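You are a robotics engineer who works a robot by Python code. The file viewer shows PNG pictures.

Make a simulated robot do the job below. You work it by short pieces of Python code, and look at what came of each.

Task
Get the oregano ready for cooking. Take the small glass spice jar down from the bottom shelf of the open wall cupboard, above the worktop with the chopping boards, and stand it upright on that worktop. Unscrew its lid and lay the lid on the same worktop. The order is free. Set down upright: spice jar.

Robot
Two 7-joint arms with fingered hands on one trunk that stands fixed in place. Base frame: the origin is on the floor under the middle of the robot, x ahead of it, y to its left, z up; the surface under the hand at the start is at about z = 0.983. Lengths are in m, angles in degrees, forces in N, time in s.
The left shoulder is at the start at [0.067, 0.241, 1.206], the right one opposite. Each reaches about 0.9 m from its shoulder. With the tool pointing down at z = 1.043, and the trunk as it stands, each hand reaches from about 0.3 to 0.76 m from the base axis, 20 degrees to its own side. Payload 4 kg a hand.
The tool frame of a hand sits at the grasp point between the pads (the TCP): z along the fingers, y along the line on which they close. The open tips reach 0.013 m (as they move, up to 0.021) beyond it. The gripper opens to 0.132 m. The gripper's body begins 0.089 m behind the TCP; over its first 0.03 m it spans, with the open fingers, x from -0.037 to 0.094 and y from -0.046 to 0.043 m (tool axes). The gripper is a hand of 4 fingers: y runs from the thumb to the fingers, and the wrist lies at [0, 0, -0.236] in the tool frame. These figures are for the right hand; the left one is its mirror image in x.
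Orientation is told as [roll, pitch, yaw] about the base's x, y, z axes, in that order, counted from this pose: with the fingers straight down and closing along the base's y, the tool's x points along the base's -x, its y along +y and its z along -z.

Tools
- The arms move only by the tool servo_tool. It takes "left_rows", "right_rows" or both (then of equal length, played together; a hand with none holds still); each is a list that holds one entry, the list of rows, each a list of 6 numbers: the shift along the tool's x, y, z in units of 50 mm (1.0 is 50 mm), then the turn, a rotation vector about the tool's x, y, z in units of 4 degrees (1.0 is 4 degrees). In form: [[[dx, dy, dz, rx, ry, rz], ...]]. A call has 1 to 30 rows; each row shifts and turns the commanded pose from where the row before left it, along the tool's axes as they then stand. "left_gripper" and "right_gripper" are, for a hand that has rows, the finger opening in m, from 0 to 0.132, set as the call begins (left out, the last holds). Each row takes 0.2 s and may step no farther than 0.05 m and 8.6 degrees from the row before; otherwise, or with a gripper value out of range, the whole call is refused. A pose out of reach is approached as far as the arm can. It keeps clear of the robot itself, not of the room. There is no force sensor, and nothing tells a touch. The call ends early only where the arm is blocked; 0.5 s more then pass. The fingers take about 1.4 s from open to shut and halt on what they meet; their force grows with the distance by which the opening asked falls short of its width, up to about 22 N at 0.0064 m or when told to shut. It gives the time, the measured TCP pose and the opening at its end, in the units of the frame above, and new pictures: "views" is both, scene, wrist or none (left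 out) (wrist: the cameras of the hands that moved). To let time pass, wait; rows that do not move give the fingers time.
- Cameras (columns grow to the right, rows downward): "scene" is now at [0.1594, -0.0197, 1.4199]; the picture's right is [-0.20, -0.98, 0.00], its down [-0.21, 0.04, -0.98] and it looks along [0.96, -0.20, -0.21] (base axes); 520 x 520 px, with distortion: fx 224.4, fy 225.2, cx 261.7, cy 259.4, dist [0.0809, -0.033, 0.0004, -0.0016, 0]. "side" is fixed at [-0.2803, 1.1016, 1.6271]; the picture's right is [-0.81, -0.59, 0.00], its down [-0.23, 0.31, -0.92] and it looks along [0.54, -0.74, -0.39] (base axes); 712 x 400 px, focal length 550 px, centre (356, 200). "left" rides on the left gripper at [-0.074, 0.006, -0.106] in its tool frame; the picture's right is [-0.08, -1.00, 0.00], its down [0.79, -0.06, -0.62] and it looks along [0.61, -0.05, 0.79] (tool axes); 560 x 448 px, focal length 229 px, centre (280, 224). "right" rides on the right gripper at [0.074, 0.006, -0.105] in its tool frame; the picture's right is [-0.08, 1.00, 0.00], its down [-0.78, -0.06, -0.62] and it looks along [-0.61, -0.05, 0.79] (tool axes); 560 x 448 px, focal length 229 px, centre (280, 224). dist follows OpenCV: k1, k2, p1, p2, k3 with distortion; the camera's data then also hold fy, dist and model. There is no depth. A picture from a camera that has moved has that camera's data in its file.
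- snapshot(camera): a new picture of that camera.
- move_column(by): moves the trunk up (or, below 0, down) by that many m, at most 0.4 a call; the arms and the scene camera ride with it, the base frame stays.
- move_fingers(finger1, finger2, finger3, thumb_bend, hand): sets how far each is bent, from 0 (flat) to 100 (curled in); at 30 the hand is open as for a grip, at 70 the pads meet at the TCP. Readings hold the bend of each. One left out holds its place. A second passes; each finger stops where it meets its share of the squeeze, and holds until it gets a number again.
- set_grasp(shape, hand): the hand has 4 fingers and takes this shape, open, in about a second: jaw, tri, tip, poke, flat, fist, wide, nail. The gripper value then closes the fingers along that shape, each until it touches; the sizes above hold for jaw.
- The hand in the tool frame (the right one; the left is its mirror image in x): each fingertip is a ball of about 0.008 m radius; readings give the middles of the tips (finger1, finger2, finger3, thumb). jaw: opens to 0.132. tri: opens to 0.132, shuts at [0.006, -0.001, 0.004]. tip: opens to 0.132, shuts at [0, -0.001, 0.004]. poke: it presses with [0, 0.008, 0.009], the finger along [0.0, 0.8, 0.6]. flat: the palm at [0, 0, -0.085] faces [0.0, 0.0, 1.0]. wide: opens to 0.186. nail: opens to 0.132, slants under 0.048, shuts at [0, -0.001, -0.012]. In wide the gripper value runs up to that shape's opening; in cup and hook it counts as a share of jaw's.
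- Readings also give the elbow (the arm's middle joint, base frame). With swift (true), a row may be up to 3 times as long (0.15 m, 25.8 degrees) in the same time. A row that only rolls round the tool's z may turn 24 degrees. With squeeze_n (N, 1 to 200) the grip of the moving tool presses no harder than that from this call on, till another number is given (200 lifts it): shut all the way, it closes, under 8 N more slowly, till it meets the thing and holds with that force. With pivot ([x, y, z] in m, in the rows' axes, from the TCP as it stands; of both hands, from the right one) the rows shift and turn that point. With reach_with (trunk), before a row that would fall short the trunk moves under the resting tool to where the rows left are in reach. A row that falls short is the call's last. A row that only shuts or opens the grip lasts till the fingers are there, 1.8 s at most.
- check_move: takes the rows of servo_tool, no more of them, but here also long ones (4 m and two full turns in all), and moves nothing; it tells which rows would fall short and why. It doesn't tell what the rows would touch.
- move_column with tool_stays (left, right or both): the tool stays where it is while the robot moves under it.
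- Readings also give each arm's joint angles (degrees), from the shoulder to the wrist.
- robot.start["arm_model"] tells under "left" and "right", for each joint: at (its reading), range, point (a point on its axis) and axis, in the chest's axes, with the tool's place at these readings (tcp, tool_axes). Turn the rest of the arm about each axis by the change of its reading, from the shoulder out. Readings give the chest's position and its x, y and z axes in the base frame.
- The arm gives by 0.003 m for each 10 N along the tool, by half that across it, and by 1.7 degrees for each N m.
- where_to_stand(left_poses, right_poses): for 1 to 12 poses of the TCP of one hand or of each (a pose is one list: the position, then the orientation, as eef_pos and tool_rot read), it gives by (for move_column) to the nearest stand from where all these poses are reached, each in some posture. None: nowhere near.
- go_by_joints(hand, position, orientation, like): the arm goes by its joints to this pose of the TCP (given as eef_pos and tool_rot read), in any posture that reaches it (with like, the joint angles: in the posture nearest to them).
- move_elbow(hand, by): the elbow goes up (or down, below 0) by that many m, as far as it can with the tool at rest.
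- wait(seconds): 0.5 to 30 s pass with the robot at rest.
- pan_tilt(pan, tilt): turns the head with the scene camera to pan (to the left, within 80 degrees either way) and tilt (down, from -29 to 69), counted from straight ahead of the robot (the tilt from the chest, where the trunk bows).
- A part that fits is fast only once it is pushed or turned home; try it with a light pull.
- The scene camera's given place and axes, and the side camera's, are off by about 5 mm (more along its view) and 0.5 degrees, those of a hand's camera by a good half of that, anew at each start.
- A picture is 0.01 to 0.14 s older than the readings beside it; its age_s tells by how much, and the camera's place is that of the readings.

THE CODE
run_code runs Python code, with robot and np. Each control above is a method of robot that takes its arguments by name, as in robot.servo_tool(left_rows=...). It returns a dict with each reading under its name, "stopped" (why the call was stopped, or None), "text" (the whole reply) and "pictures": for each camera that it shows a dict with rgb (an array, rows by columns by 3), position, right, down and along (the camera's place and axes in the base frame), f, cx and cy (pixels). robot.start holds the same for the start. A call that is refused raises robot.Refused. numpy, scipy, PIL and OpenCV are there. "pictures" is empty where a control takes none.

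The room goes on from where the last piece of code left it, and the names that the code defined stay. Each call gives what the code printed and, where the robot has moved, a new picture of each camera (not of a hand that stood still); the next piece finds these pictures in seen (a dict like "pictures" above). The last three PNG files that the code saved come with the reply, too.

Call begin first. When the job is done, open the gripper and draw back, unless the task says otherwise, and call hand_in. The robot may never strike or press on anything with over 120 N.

Request:
begin()

```text
The code runs in /workdir/runs/start0.
time: 0.0
left_eef_pos: [0.5222, 0.1203, 1.4146]
left_tool_rot: [0.0, 0.0, 0.0]
left_opening: 0.1319
left_shape: jaw
left_bend: [30.0, 30.0, 30.0, 30.0]
left_fingertips: [[-0.0223, 0.0745, 0.0051], [-0.0004, 0.074, 0.0049], [0.0232, 0.0739, 0.0047], [0.0, -0.0754, 0.0046]]
left_joint angles: [155.4, -8.8, 8.0, 35.2, 4.2, -115.2, 103.0]
left_elbow: [0.2546, 0.1838, 1.4899]
right_eef_pos: [0.5584, -0.2417, 1.2695]
right_tool_rot: [0.1, 0.0, 0.1]
right_opening: 0.1319
right_shape: jaw
right_bend: [30.0, 30.0, 30.0, 30.0]
right_fingertips: [[0.0229, 0.0739, 0.005], [-0.0002, 0.0736, 0.0049], [-0.0237, 0.074, 0.0046], [0.0006, -0.0747, 0.0041]]
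right_joint angles: [158.4, 5.2, 7.9, 70.0, -8.0, -85.3, -84.4]
right_elbow: [0.2418, -0.2687, 1.5018]
trunk travel left (down, up): [-0.219, 0.132]
chest position: [0.0476, -0.0007, 1.2084]
chest axes: [[0.9977, 0.0, -0.0672], [0.0, 1.0, 0.0], [0.0672, 0.0, 0.9977]]
head pan, tilt: [-11.8, 12.1]
at 0 s; pictures: scene, right, left, side
```

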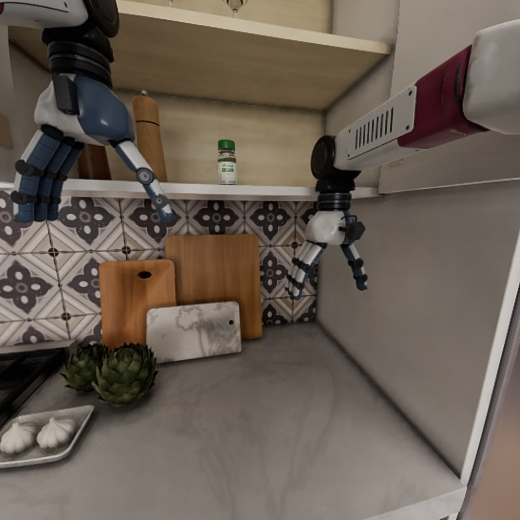

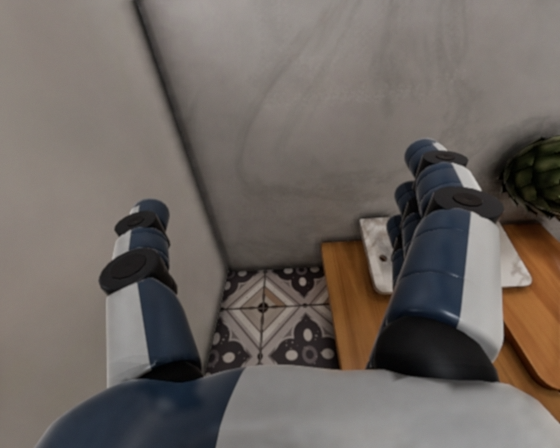

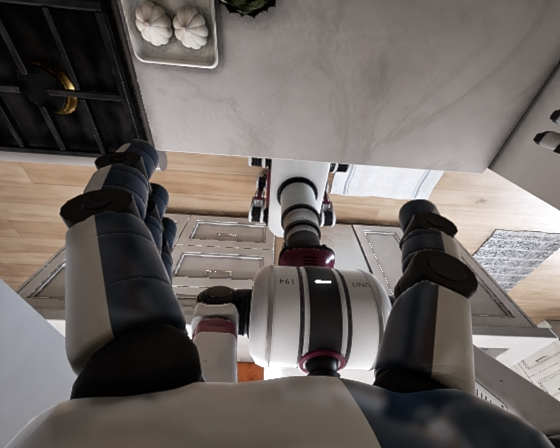

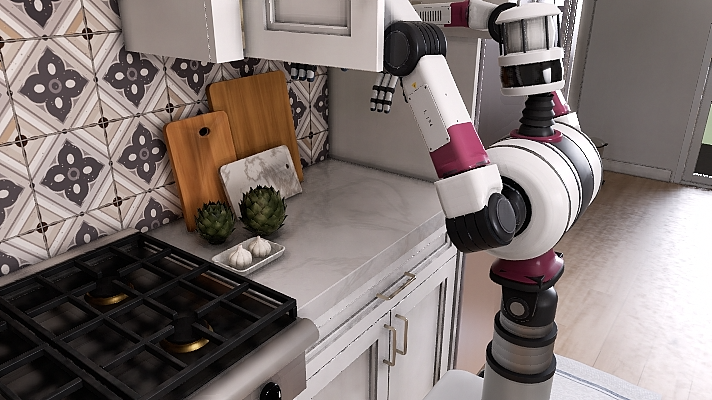

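```python
import numpy as np, cv2, json
from PIL import Image
s=robot.start
for k,v in s.items():
    if k not in('pictures','text'): print(k,v)
for c,p in s['pictures'].items():
    print(c,{k:v for k,v in p.items() if k!='rgb'})
im=s['pictures']['scene']['rgb']
Image.fromarray(im).resize((1300,1300),Image.LANCZOS).save('a.png')
Image.fromarray(im[110:230,150:300]).resize((1200,960),Image.LANCZOS).save('b.png')
```

```text
stopped None
time 0.0
left_eef_pos [0.5222, 0.1203, 1.4146]
left_tool_rot [0.0, 0.0, 0.0]
left_opening 0.1319
left_shape jaw
left_bend [30.0, 30.0, 30.0, 30.0]
left_fingertips [[-0.0223, 0.0745, 0.0051], [-0.0004, 0.074, 0.0049], [0.0232, 0.0739, 0.0047], [0.0, -0.0754, 0.0046]]
left_joint angles [155.4, -8.8, 8.0, 35.2, 4.2, -115.2, 103.0]
left_elbow [0.2546, 0.1838, 1.4899]
right_eef_pos [0.5584, -0.2417, 1.2695]
right_tool_rot [0.1, 0.0, 0.1]
right_opening 0.1319
right_shape jaw
right_bend [30.0, 30.0, 30.0, 30.0]
right_fingertips [[0.0229, 0.0739, 0.005], [-0.0002, 0.0736, 0.0049], [-0.0237, 0.074, 0.0046], [0.0006, -0.0747, 0.0041]]
right_joint angles [158.4, 5.2, 7.9, 70.0, -8.0, -85.3, -84.4]
right_elbow [0.2418, -0.2687, 1.5018]
trunk travel left (down, up) [-0.219, 0.132]
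chest position [0.0476, -0.0007, 1.2084]
chest axes [[0.9977, 0.0, -0.0672], [0.0, 1.0, 0.0], [0.0672, 0.0, 0.9977]]
head pan, tilt [-11.8, 12.1]
arm_model {'left': {'at': [155.36, -8.78, 7.95, 35.25, 4.24, -115.17, 103.01], 'range': [[-66.0, 170.0], [-23.0, 147.0], [-147.0, 147.0], [2.0, 144.0], [-164.0, 164.0], [-115.0, 115.0], [-172.0, 172.0]], 'point': [[0.02, 0.1702, 0.0], [0.02, 0.2412, 0.0], [0.0624, 0.2255, 0.0925], [0.1886, 0.1846, 0.2951], [0.2599, 0.1647, 0.3707], [0.4432, 0.1208, 0.475], [0.447, 0.1208, 0.4201]], 'axis': [[0.0, -1.0, 0.0], [-0.9089, 0.0, 0.417], [-0.4121, 0.1527, -0.8983], [0.1888, 0.9788, 0.0798], [-0.851, 0.2036, -0.4841], [-0.2246, -0.9743, -0.0151], [-0.0679, 0.0002, 0.9977]], 'slides': [False, False, False, False, False, False, False], 'tcp': [0.4593, 0.1208, 0.2392], 'tool_axes': [[-0.9977, 0.0, -0.0679], [0.0, 1.0, -0.0002], [0.0679, -0.0002, -0.9977]]}, 'right': {'at': [158.43, 5.17, 7.87, 70.0, -8.03, -85.33, -84.4], 'range': [[-66.0, 170.0], [-23.0, 147.0], [-147.0, 147.0], [2.0, 144.0], [-164.0, 164.0], [-115.0, 115.0], [-172.0, 172.0]], 'point': [[0.02, -0.1702, 0.0], [0.02, -0.2412, 0.0], [0.0577, -0.2505, 0.0954], [0.1738, -0.268, 0.3071], [0.2755, -0.2622, 0.3358], [0.4899, -0.2412, 0.3327], [0.4936, -0.2412, 0.2778]], 'axis': [[0.0, -1.0, 0.0], [0.93, 0.0, -0.3676], [0.3661, -0.0902, 0.9262], [-0.0944, 0.9866, 0.1334], [0.9952, 0.0972, -0.0146], [0.0973, -0.9952, 0.0064], [0.0672, 0.0001, -0.9977]], 'slides': [False, False, False, False, False, False, False], 'tcp': [0.5058, -0.2412, 0.0969], 'tool_axes': [[-0.9977, 0.0, -0.0672], [0.0, 1.0, 0.0002], [0.0672, 0.0001, -0.9977]]}}
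scene {'position': array([ 0.1594, -0.0197,  1.4199]), 'right': array([-0.2047, -0.9788,  0.    ]), 'down': array([-0.2058,  0.043 , -0.9776]), 'along': array([ 0.9569, -0.2002, -0.2103]), 'f': 224.4, 'cx': 261.7, 'cy': 259.4, 'fy': 225.2, 'dist': array([ 0.0809, -0.033 ,  0.0004, -0.0016,  0.    ]), 'model': 'radial', 'age_s': 0.022}
right {'position': array([ 0.4849, -0.234 ,  1.3769]), 'right': array([ 0.0782,  0.9969, -0.0019]), 'down': array([ 0.7849, -0.0604,  0.6166]), 'along': array([ 0.6147, -0.0497, -0.7872]), 'f': 229.2, 'cx': 280.0, 'cy': 224.0, 'age_s': 0.019}
left {'position': array([0.5959, 0.126 , 1.5212]), 'right': array([ 7.71e-02, -9.97e-01,  9.00e-04]), 'down': array([-0.7858, -0.0602,  0.6156]), 'along': array([-0.6137, -0.0482, -0.788 ]), 'f': 229.2, 'cx': 280.0, 'cy': 224.0, 'age_s': 0.026}
side {'position': array([-0.2803,  1.1016,  1.6271]), 'right': array([-0.8067, -0.591 ,  0.    ]), 'down': array([-0.2293,  0.313 , -0.9217]), 'along': array([ 0.5447, -0.7435, -0.3879]), 'f': 549.5, 'cx': 356.0, 'cy': 200.0, 'age_s': 0.075}
at 0 s; pictures: a.png, b.png
```

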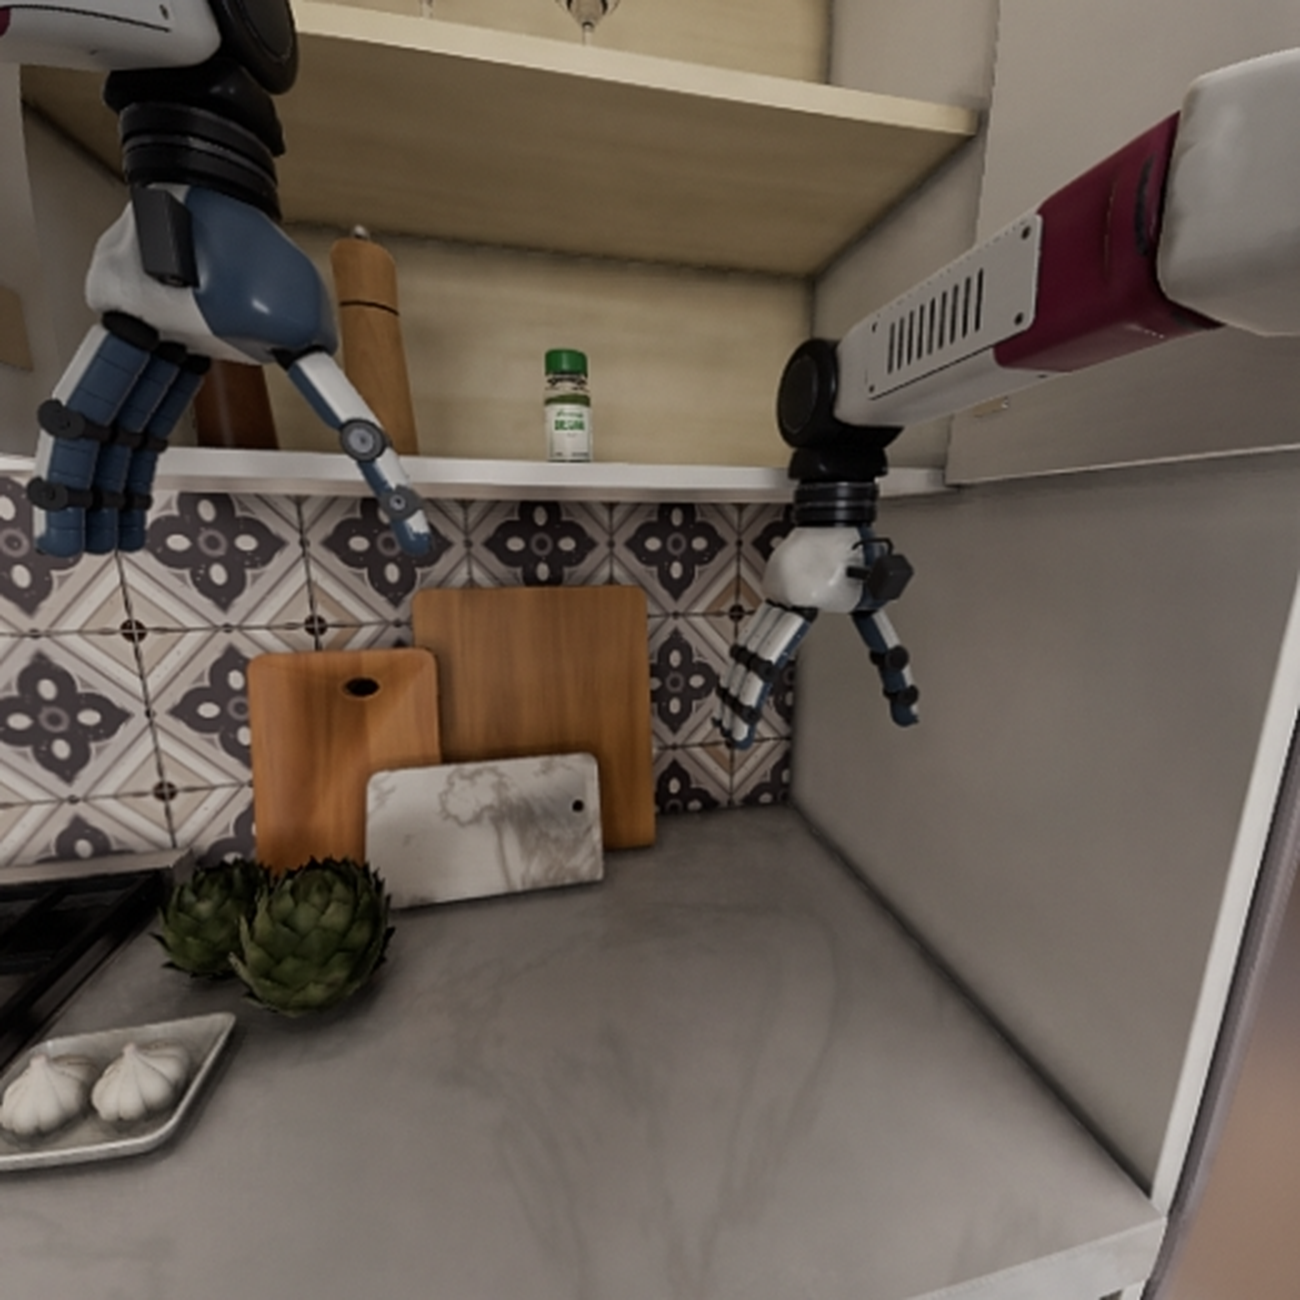

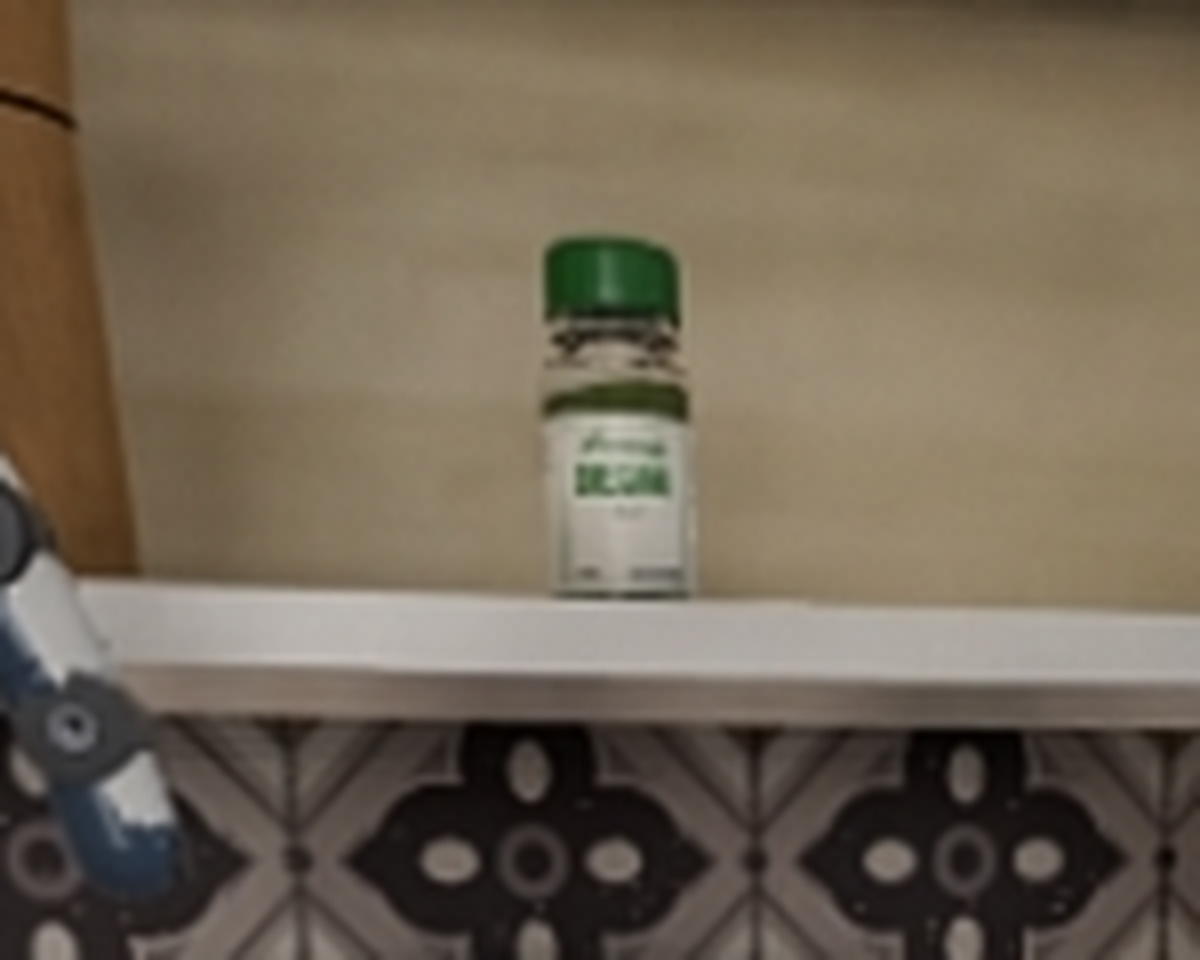

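```python
from scipy.spatial.transform import Rotation as Rot
def ray(p,u,v):
    K=np.array([[p['f'],0,p['cx']],[0,p.get('fy',p['f']),p['cy']],[0,0,1.]])
    d=np.array(p.get('dist',np.zeros(5)),float)
    xy=cv2.undistortPointsIter(np.array([[[u,v]]],float),K,d,None,None,(3,50,1e-9))[0,0]
    r=xy[0]*np.array(p['right'])+xy[1]*np.array(p['down'])+np.array(p['along'])
    return np.array(p['position']),r/np.linalg.norm(r)
def hit(p,u,v,ax,val):
    o,r=ray(p,u,v); t=(val-o[ax])/r[ax]; return o+t*r
def proj(p,X):
    X=np.atleast_2d(np.array(X,float))-np.array(p['position'])
    C=np.stack([X@np.array(p['right']),X@np.array(p['down']),X@np.array(p['along'])],1)
    K=np.array([[p['f'],0,p['cx']],[0,p.get('fy',p['f']),p['cy']],[0,0,1.]])
    d=np.array(p.get('dist',np.zeros(5)),float)
    return cv2.projectPoints(C,np.zeros(3),np.zeros(3),K,d)[0][:,0]
def tri(*obs):
    A=np.zeros((3,3));b=np.zeros(3)
    rs=[ray(*o) for o in obs]
    for o,r in rs:
        M=np.eye(3)-np.outer(r,r);A+=M;b+=M@o
    X=np.linalg.solve(A,b)
    return X,[float(np.linalg.norm(np.cross(X-o,r))) for o,r in rs]
def crop(p,x0,y0,x1,y1,name,sc=None):
    im=p['rgb'][y0:y1,x0:x1]
    sc=sc or max(1,int(1100/max(x1-x0,y1-y0)))
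    I=cv2.resize(im,None,fx=sc,fy=sc,interpolation=cv2.INTER_CUBIC)
    I=np.ascontiguousarray(I)
    st=10 if x1-x0<=160 else 20 if x1-x0<=300 else 50
    for x in range((x0//st+1)*st,x1,st):
        X=int((x-x0+.5)*sc);cv2.line(I,(X,0),(X,10),(255,255,0),1);cv2.putText(I,str(x),(X-12,24),0,.4,(255,255,0),1)
    for y in range((y0//st+1)*st,y1,st):
        Y=int((y-y0+.5)*sc);cv2.line(I,(0,Y),(10,Y),(255,255,0),1);cv2.putText(I,str(y),(12,Y+4),0,.4,(255,255,0),1)
    Image.fromarray(I).save(name)
np.set_printoptions(precision=4,suppress=True)
P=robot.start['pictures']; S0=P['scene']
Z=0.983
for n,(u,v) in dict(corner_back=(317,322),corner_front=(464,486),front=(385,519),board1=(241,353),board2=(157,364),arti=(122,405),tray=(94,406),tray2=(62,460)).items():
    print(n,hit(S0,u,v,2,Z))
R0p=P['right'];L0=P['left']
print('R back corner',hit(R0p,227,268,2,Z),hit(R0p,135,0,2,Z))
print('L front',hit(L0,160,152,2,Z),hit(L0,490,171,2,Z), 'tray',hit(L0,218,66,2,Z))
for x in (.6,.65,.7,.75):
    print(x,'jar base',hit(S0,227.7,184.5,0,x),'top',hit(S0,226.4,139.5,0,x),'edge',hit(S0,380,187,0,x),hit(S0,391,46,0,x))
crop(P['side'],200,0,520,200,'a.png')
```

```text
corner_back [ 0.9343 -0.4093  0.983 ]
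corner_front [ 0.3788 -0.4014  0.983 ]
front [ 0.3707 -0.2469  0.983 ]
board1 [ 0.7966 -0.0868  0.983 ]
board2 [0.8012 0.1562 0.983 ]
arti [0.6692 0.1994 0.983 ]
tray [0.6808 0.2599 0.983 ]
tray2 [0.5616 0.2591 0.983 ]
R back corner [ 0.9253 -0.406   0.983 ] [ 0.4276 -0.4103  0.983 ]
L front [0.3727 0.3961 0.983 ] [ 0.3867 -0.4228  0.983 ] tray [0.5547 0.2427 0.983 ]
0.6 jar base [ 0.6    -0.048   1.4665] top [ 0.6    -0.0488  1.5404] edge [ 0.6    -0.3653  1.4666] [ 0.6    -0.3531  1.7086]
0.65 jar base [ 0.65   -0.0512  1.4718] top [ 0.65   -0.0521  1.554 ] edge [ 0.65   -0.4046  1.4719] [ 0.65   -0.3909  1.7414]
0.7 jar base [ 0.7    -0.0544  1.4771] top [ 0.7    -0.0554  1.5677] edge [ 0.7    -0.4438  1.4771] [ 0.7    -0.4288  1.7741]
0.75 jar base [ 0.75   -0.0576  1.4824] top [ 0.75   -0.0587  1.5814] edge [ 0.75   -0.483   1.4824] [ 0.75   -0.4666  1.8069]
at 0 s; pictures: a.png
```

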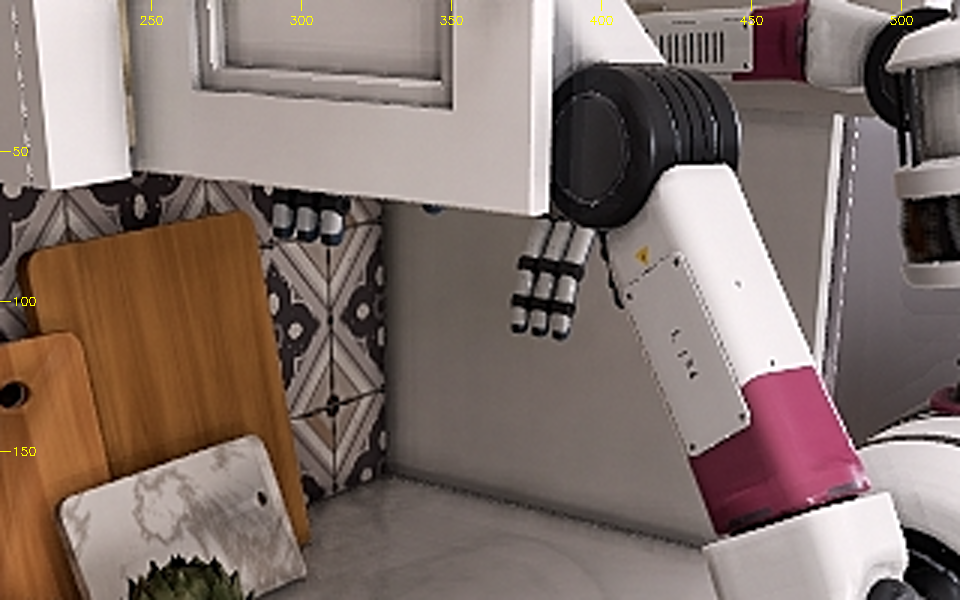

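```python
r=robot.pan_tilt(pan=40,tilt=-10); SL=r['pictures']['scene']
r=robot.pan_tilt(pan=-45,tilt=-10); SR=r['pictures']['scene']
r=robot.pan_tilt(pan=0,tilt=-5); SC=r['pictures']['scene']
crop(SL,0,0,520,520,'a.png',2);crop(SR,0,0,520,520,'b.png',2);crop(SC,0,0,520,520,'c.png',2)
for p in (SL,SR,SC): print({k:v for k,v in p.items() if k!='rgb'})
```

```text
{'position': array([0.132 , 0.0563, 1.4561]), 'right': array([ 0.6415, -0.7671,  0.    ]), 'down': array([ 0.1338,  0.1119, -0.9847]), 'along': array([0.7554, 0.6317, 0.1744]), 'f': 224.4, 'cx': 261.7, 'cy': 259.4, 'fy': 225.2, 'dist': array([ 0.0809, -0.033 ,  0.0004, -0.0016,  0.    ]), 'model': 'radial', 'age_s': 0.027}
{'position': array([ 0.1267, -0.0621,  1.4561]), 'right': array([-0.7078, -0.7064,  0.    ]), 'down': array([ 0.1232, -0.1234, -0.9847]), 'along': array([ 0.6956, -0.697 ,  0.1744]), 'f': 224.4, 'cx': 261.7, 'cy': 259.4, 'fy': 225.2, 'dist': array([ 0.0809, -0.033 ,  0.0004, -0.0016,  0.    ]), 'model': 'radial', 'age_s': 0.023}
{'position': array([ 0.1557, -0.    ,  1.4483]), 'right': array([-0.0006, -1.    ,  0.    ]), 'down': array([ 0.0877, -0.0001, -0.9961]), 'along': array([ 0.9961, -0.0005,  0.0877]), 'f': 224.4, 'cx': 261.7, 'cy': 259.4, 'fy': 225.2, 'dist': array([ 0.0809, -0.033 ,  0.0004, -0.0016,  0.    ]), 'model': 'radial', 'age_s': 0.047}
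at 5 s; pictures: scene, side, a.png, b.png, c.png
```

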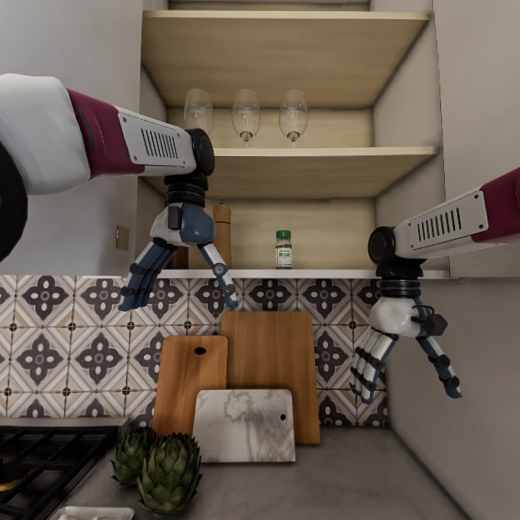

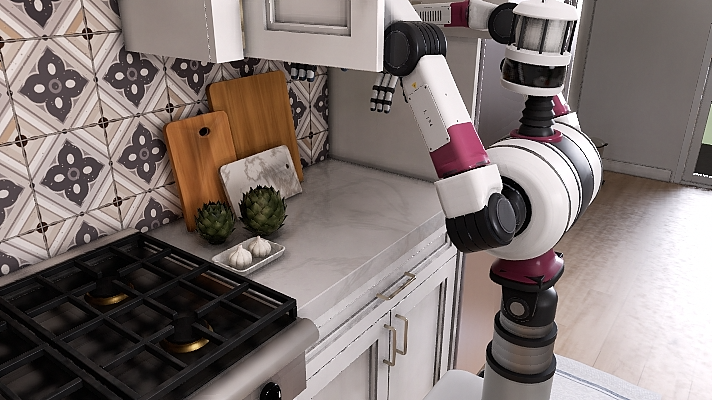

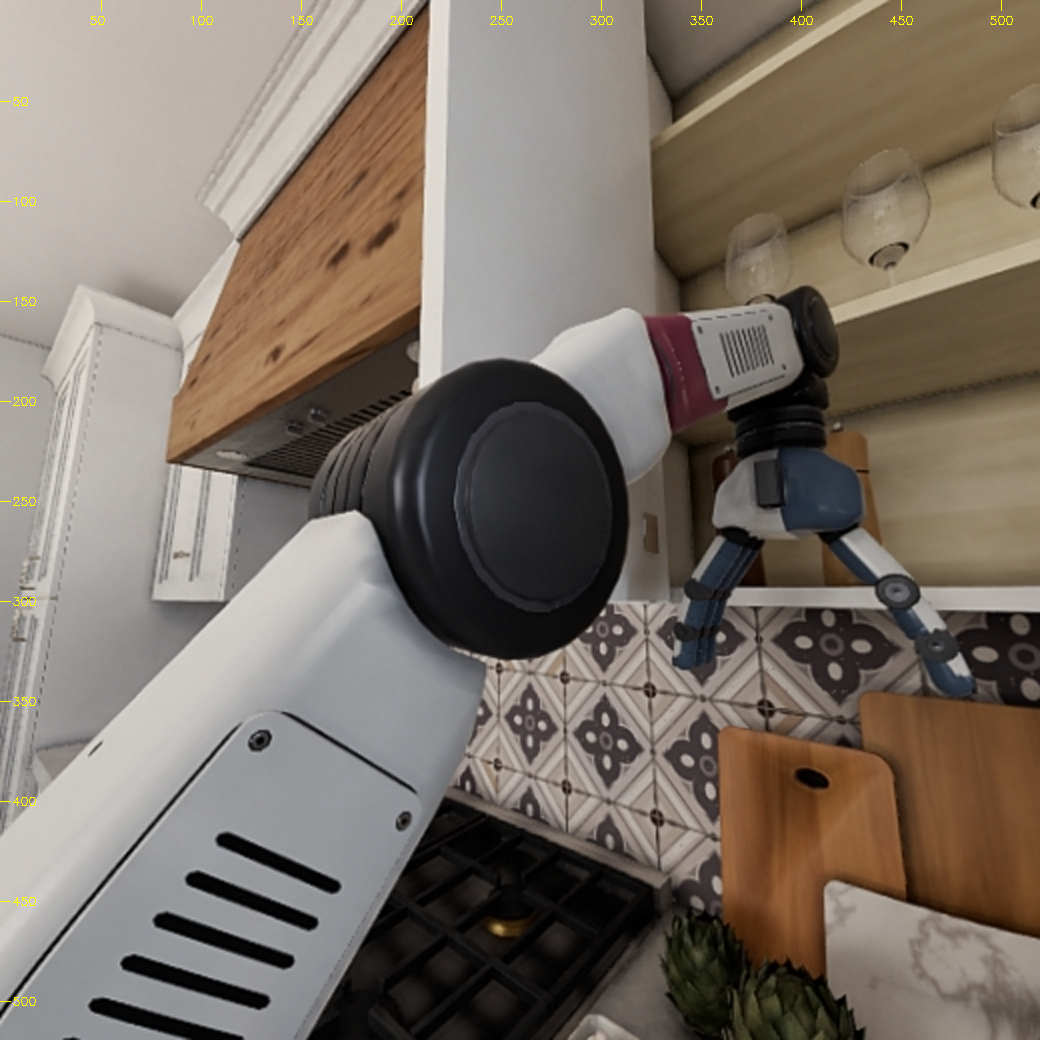

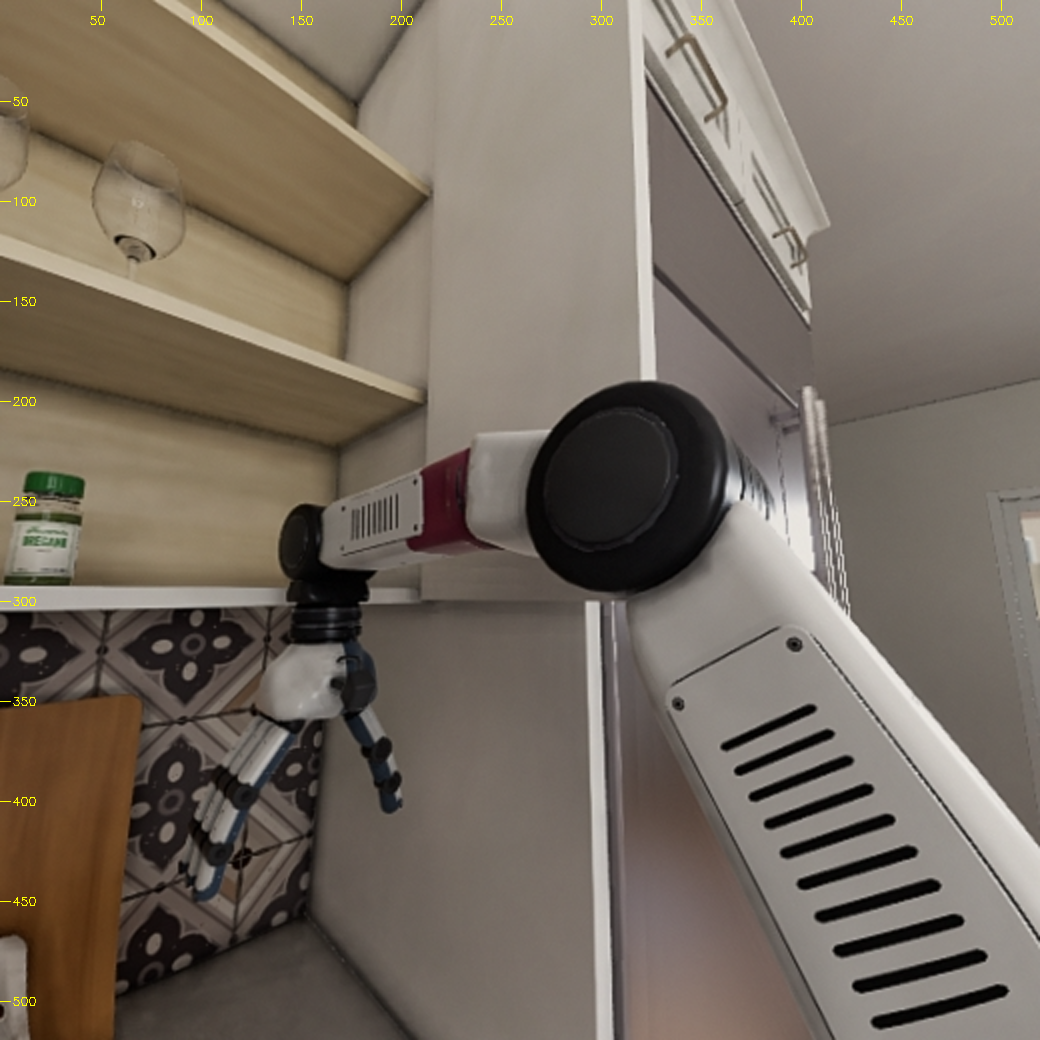

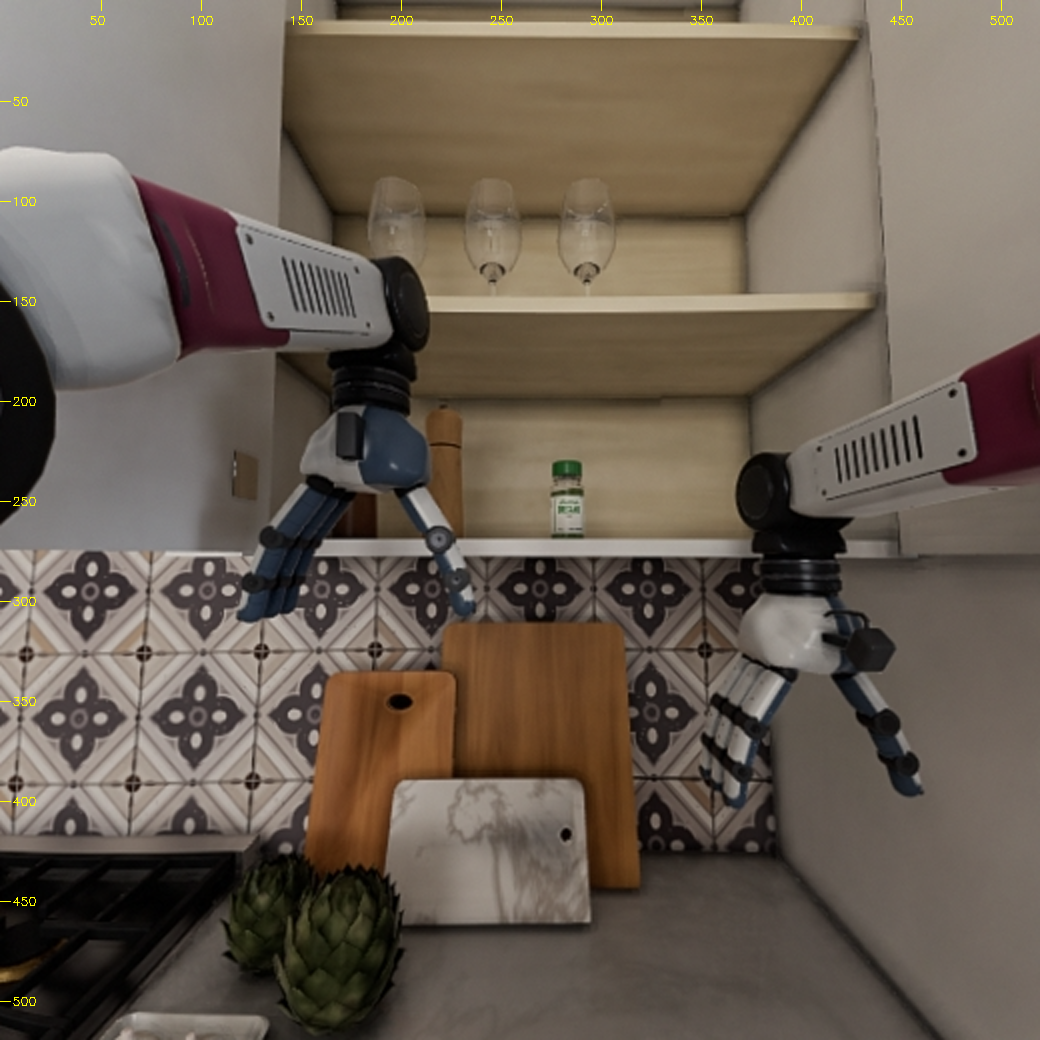

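```python
print('jar top',tri((SR,27.3,237),(SC,283.2,230.6),(S0,226.4,140)))
print('jar base',tri((SR,19.8,291.5),(SC,283.8,268.5),(S0,227.7,184.5)))
print('shelf2 R', tri((SR,211,196.5),(SC,438,149.5),(S0,391,48.5)))
sd=P['side']
print('left door', hit(sd,381,71,2,1.452),hit(sd,243,59,2,1.452))
print('left door edge', tri((sd,383,40),(SL,221,170)))
for x in (.63,.65):
  print(hit(SC,450,277.5,0,x),hit(SC,137,276.5,0,x),hit(SC,300,269.5,0,x),hit(SC,300,154.5,0,x),hit(SC,300,147.5,0,x))
print('right door', hit(SR,325,100,1,-.39),hit(SR,211,300,1,-.39))
print('mill',hit(SC,222,203,0,.75),hit(SC,232,268,0,.75))
crop(SC,255,220,315,285,'a.png');crop(SR,0,225,70,310,'b.png')
```

```text
jar top (array([ 0.7135, -0.0554,  1.57  ]), [0.0004462548189321005, 0.0008859799712436593, 0.0009350394932427025])
jar base (array([ 0.7096, -0.0561,  1.4752]), [0.003287347932903529, 0.0013952775170014652, 0.0030772071645458025])
shelf2 R (array([ 0.6176, -0.366 ,  1.719 ]), [0.004703971431723387, 0.0018860201145040627, 0.002839735673592596])
left door [0.2932 0.2401 1.452 ] [0.6096 0.2894 1.452 ]
left door edge (array([0.274 , 0.2275, 1.5426]), [0.04024984228412782, 0.040249842284127646])
[ 0.63   -0.3838  1.4534] [0.63   0.2564 1.4549] [ 0.63   -0.0811  1.4688] [ 0.63   -0.0837  1.7184] [ 0.63   -0.0838  1.7339]
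[ 0.65   -0.3999  1.4536] [0.65   0.2672 1.4551] [ 0.65   -0.0845  1.4696] [ 0.65   -0.0873  1.7298] [ 0.65   -0.0874  1.7459]
right door [ 0.2965 -0.39    1.8017] [ 0.6391 -0.39    1.455 ]
mill [0.75   0.1067 1.6528] [0.75   0.0782 1.4779]
at 5 s; pictures: a.png, b.png
```

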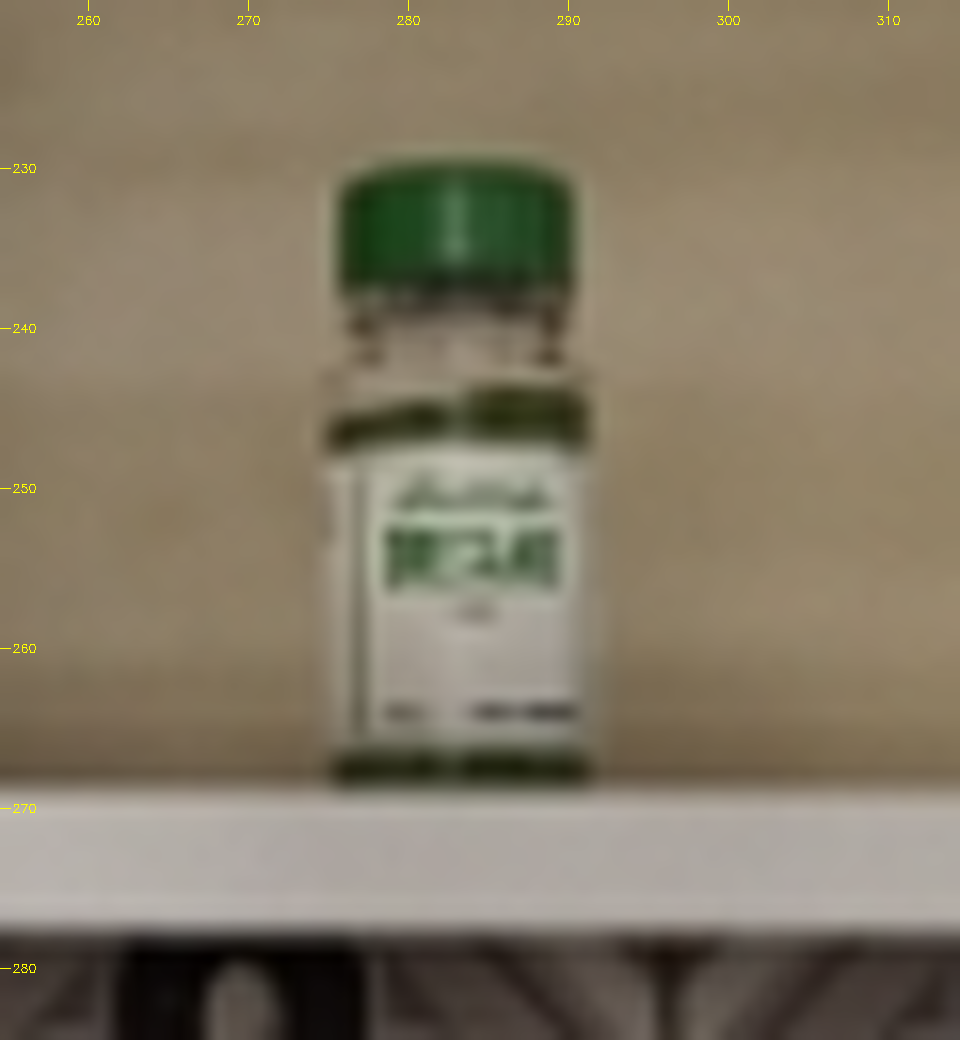

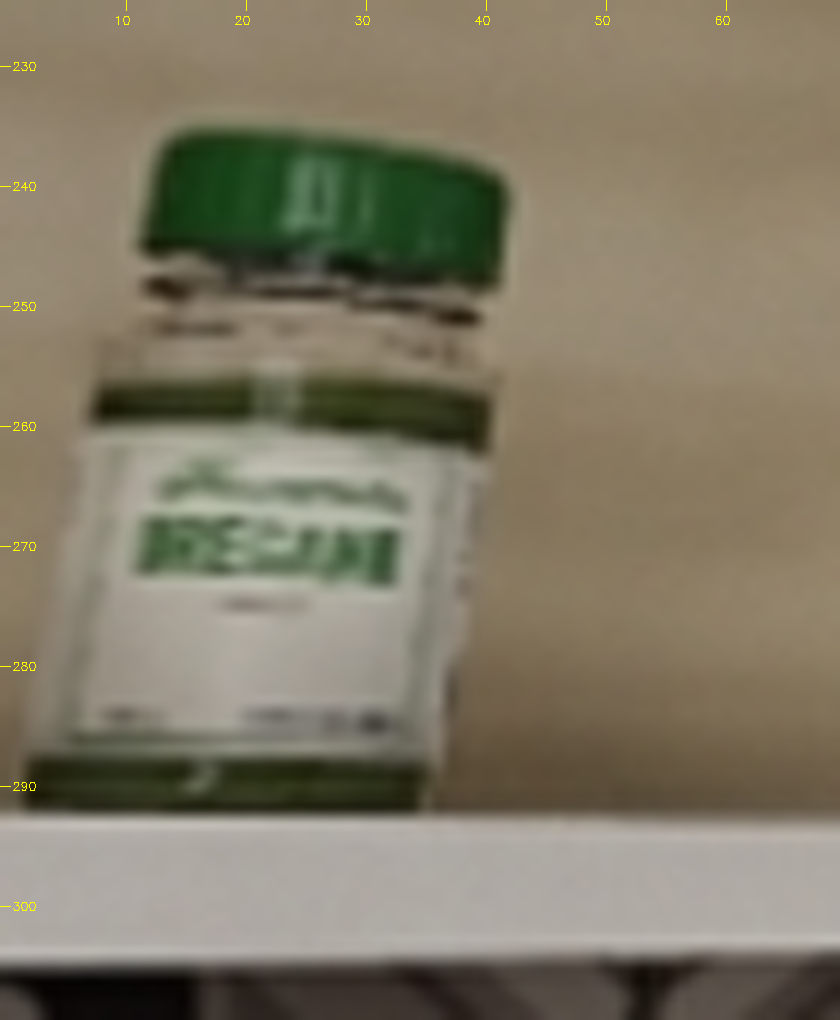

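```python
R00=np.diag([-1.,1,-1])
def rpy2R(r): return Rot.from_euler('xyz',r,degrees=True).as_matrix()@R00
def R2rpy(R): return Rot.from_matrix(R@R00.T).as_euler('xyz',degrees=True)
st=dict(r)
def upd(r):
    global st
    st=dict(r); return r
def pose(h): return np.array(st[h+'_eef_pos']),rpy2R(st[h+'_tool_rot'])
AM=robot.start['arm_model']
def fk(h,q,chest=None):
    m=AM[h];R=np.eye(3);t=np.zeros(3);pts=[];axs=[]
    for i in range(7):
        a=np.array(m['axis'][i]);a=a/np.linalg.norm(a);p=np.array(m['point'][i])
        pts.append(R@p+t);axs.append(R@a)
        Ri=Rot.from_rotvec(a*np.radians(q[i]-m['at'][i])).as_matrix()
        t=R@(p-Ri@p)+t;R=R@Ri
    tcp=R@np.array(m['tcp'])+t;Rt=R@np.array(m['tool_axes']).T
    cp,cA=chest if chest else (np.array(st['chest position']),np.array(st['chest axes']).T)
    return cp+cA@tcp,cA@Rt,np.array([cp+cA@p for p in pts]),np.array([cA@a for a in axs])
print(fk('left',st['left_joint angles']))
def mkrows(p0,R0,p1,R1,step=.02,ang=5.,n=None):
    rv=Rot.from_matrix(R0.T@R1).as_rotvec()
    n=n or int(max(1,np.ceil(np.linalg.norm(p1-p0)/step),np.ceil(np.degrees(np.linalg.norm(rv))/ang)))
    rows=[];R=R0.copy();d=(p1-p0)/n;dR=Rot.from_rotvec(rv/n).as_matrix()
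    for i in range(n):
        rows.append([float(x) for x in list(R.T@d/.05)+list(np.degrees(rv/n)/4)]);R=R@dR
    return rows
def show(h):
    print(h,'pos',st[h+'_eef_pos'],'rot',st[h+'_tool_rot'],'open',st[h+'_opening'],'q',st[h+'_joint angles'],'elb',st[h+'_elbow'],'stop',st.get('stopped'),'t',st['time'])
p,R=pose('left')
c=robot.check_move(left_rows=[mkrows(p,R,np.array([.5,.1,1.2]),R)])
print(c)
for pit in (-90,-75,-65):
  for yaw in (0,-20):
    print(pit,yaw,robot.where_to_stand(left_poses=[[.71,-.055,1.52,0,pit,yaw],[.55,-.0,1.54,0,pit,yaw]])['text'], robot.where_to_stand(left_poses=[[.55,-.08,1.03,0,pit,-35]],right_poses=[[.55,-.08,1.08,0,0,0]])['text'])
```

```text
(array([0.5217, 0.1198, 1.4167]), array([[-1.    ,  0.0008,  0.0017],
       [ 0.0009,  1.    ,  0.0003],
       [-0.0017,  0.0003, -1.    ]]), array([[0.0676, 0.1695, 1.2071],
       [0.0676, 0.2405, 1.2071],
       [0.116 , 0.2248, 1.2965],
       [0.2554, 0.1838, 1.4903],
       [0.3315, 0.1638, 1.561 ],
       [0.5212, 0.1197, 1.653 ],
       [0.5214, 0.1198, 1.598 ]]), array([[ 0.    , -1.    ,  0.    ],
       [-0.8791,  0.    ,  0.4765],
       [-0.4709,  0.153 , -0.8688],
       [ 0.1946,  0.9786,  0.0669],
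       [-0.8808,  0.2043, -0.4271],
       [-0.2258, -0.9742, -0.0007],
       [-0.0017, -0.0003,  1.    ]]))
{'stopped': None, 'text': 'every row is in reach\nleft fingertips at the last pose, as now bent (base frame): [[0.523, 0.175, 1.196], [0.5, 0.175, 1.196], [0.477, 0.175, 1.196], [0.5, 0.025, 1.197]]', 'every row is in reach': '', 'left fingertips at the last pose, as now bent (base frame)': [[0.523, 0.175, 1.196], [0.5, 0.175, 1.196], [0.477, 0.175, 1.196], [0.5, 0.025, 1.197]], 'pictures': {}}
-90 0 by: 0.1 by: 0.0
-90 -20 by: 0.1 by: 0.0
-75 0 by: None by: 0.0
-75 -20 by: 0.1 by: 0.0
-65 0 by: 0.1 by: 0.0
-65 -20 by: 0.1 by: 0.0
at 5 s; pictures: scene, side
```

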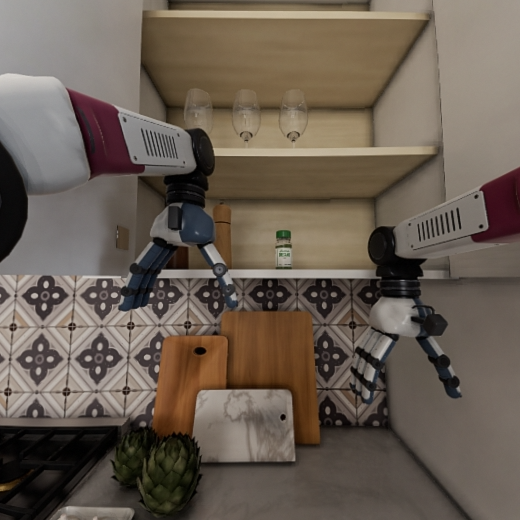

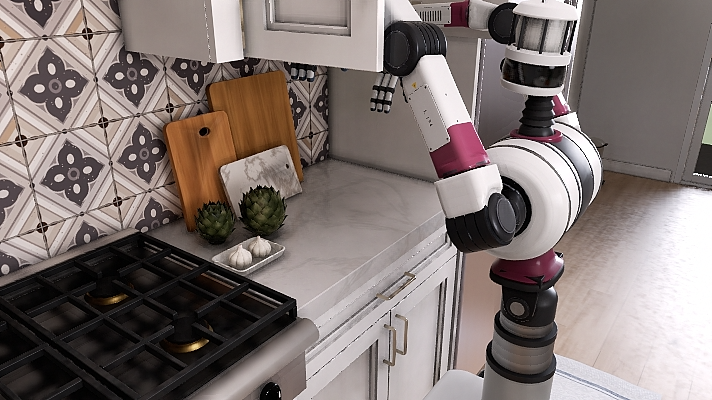

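```python
from scipy.optimize import least_squares
def ik(h,p,R,q0,chest=None,elb=None,w=0.02):
    lo,hi=np.array(AM[h]['range']).T
    def f(q):
        t,Rt,pts,_=fk(h,q,chest)
        e=list((t-p)*10)+list(Rot.from_matrix(Rt@R.T).as_rotvec()*2)
        e+=list((pts[3]-elb)*w*10) if elb is not None else list((q-np.array(q0))*1e-4)
        return e
    s=least_squares(f,np.clip(q0,lo+1,hi-1),bounds=(lo,hi),max_nfev=80)
    t,Rt,pts,_=fk(h,s.x,chest)
    return s.x,np.linalg.norm(t-p),np.degrees(Rot.from_matrix(Rt@R.T).magnitude()),pts
ch0=(np.array(st['chest position']),np.array(st['chest axes']).T)
ch1=(ch0[0]+[0,0,.1],ch0[1])
np.set_printoptions(precision=3,suppress=True,linewidth=160)
def fam(h,p,rpy,ch):
    print(h,p,rpy)
    sg=1 if h=='left' else -1
    for elb in ([.2,.2*sg,1.0],[.2,.45*sg,1.1],[.2,.5*sg,1.3],[.25,.25*sg,1.6]):
        best=None
        for q0 in ([60,30,0,90,0,-30,90*sg],[60,30,0,90,0,30,-90*sg],[100,40,40*sg,90,60,-30,90*sg],[100,40,-40*sg,90,-60,-30,90*sg],st[h+'_joint angles']):
            q,e,a,pts=ik(h,np.array(p),rpy2R(rpy),np.array(q0,float),ch,np.array(elb),.05)
            c=e*10+a*.03+np.linalg.norm(pts[3]-elb)*.3+(0.01 if q[5]>0 else 0)
            if best is None or c<best[0]: best=(c,q,e,a,pts)
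        c,q,e,a,pts=best
        print('  ',q.round(0),round(e,4),round(a,1),'elb',pts[3],'wr',pts[5])
fam('left',[.71,-.055,1.52],[0,-80,-15],ch1)
fam('left',[.55,-.0,1.54],[0,-80,-15],ch1)
fam('left',[.55,-.08,1.03],[0,-80,-35],ch0)
fam('right',[.55,-.08,1.08],[0,0,0],ch0)
```

```text
left [0.71, -0.055, 1.52] [0, -80, -15]
   [  93.   -2.  140.   81. -164.  -80.  126.] 0.0006 0.3 elb [0.41  0.207 1.325] wr [0.485 0.007 1.56 ]
   [  95.    1.  135.   81. -160.  -79.  130.] 0.0008 0.3 elb [0.41  0.222 1.338] wr [0.485 0.006 1.56 ]
   [ 116.   12.  104.   81. -139.  -66.  153.] 0.0007 0.2 elb [0.382 0.283 1.441] wr [0.485 0.007 1.56 ]
   [153.   2.  48.  81.  68.  32.   3.] 0.0001 0.0 elb [0.263 0.232 1.59 ] wr [0.485 0.005 1.561]
left [0.55, -0.0, 1.54] [0, -80, -15]
   [  92.    0.  147.  113. -162. -110.  128.] 0.0009 0.3 elb [0.411 0.226 1.322] wr [0.325 0.06  1.579]
   [  98.    9.  139.  113. -151. -106.  139.] 0.0008 0.3 elb [0.407 0.273 1.357] wr [0.325 0.062 1.58 ]
   [ 122.   25.  110.  113. -130.  -87.  162.] 0.0006 0.2 elb [0.346 0.36  1.471] wr [0.325 0.061 1.581]
   [161.  24.  67. 113.  66.  55.   4.] 0.0003 0.1 elb [0.204 0.353 1.603] wr [0.325 0.06  1.581]
left [0.55, -0.08, 1.03] [0, -80, -35]
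   [ 20.   4. 140. 122.  -1.  53. -76.] 0.0002 0.0 elb [0.188 0.245 0.884] wr [0.359 0.053 1.071]
   [ 60.  27.  99. 122. -11.  59. -17.] 0.0004 0.1 elb [0.337 0.369 1.035] wr [0.359 0.054 1.071]
   [ 94.  22.  64. 122. -13.  66.  19.] 0.0006 0.2 elb [0.396 0.345 1.196] wr [0.36  0.055 1.072]
   [130. -15.  27. 122.  -5.  75.  77.] 0.0007 0.2 elb [0.349 0.14  1.379] wr [0.36  0.054 1.073]
right [0.55, -0.08, 1.08] [0, 0, 0]
   [  88.   19.  118.   87.  -98. -115.  -25.] 0.0005 0.2 elb [ 0.4   -0.329  1.185] wr [ 0.55  -0.08   1.316]
   [  88.   19.  118.   87.  -98. -115.  -25.] 0.0005 0.2 elb [ 0.4   -0.33   1.185] wr [ 0.549 -0.081  1.316]
   [115.  23.  78.  87. -70. -87. -28.] 0.0005 0.2 elb [ 0.375 -0.347  1.32 ] wr [ 0.549 -0.081  1.316]
   [147.  -4.  23.  87. -12. -57. -62.] 0.0003 0.1 elb [ 0.296 -0.206  1.463] wr [ 0.549 -0.08   1.316]
at 5 s; pictures: none, as the robot has not moved
```

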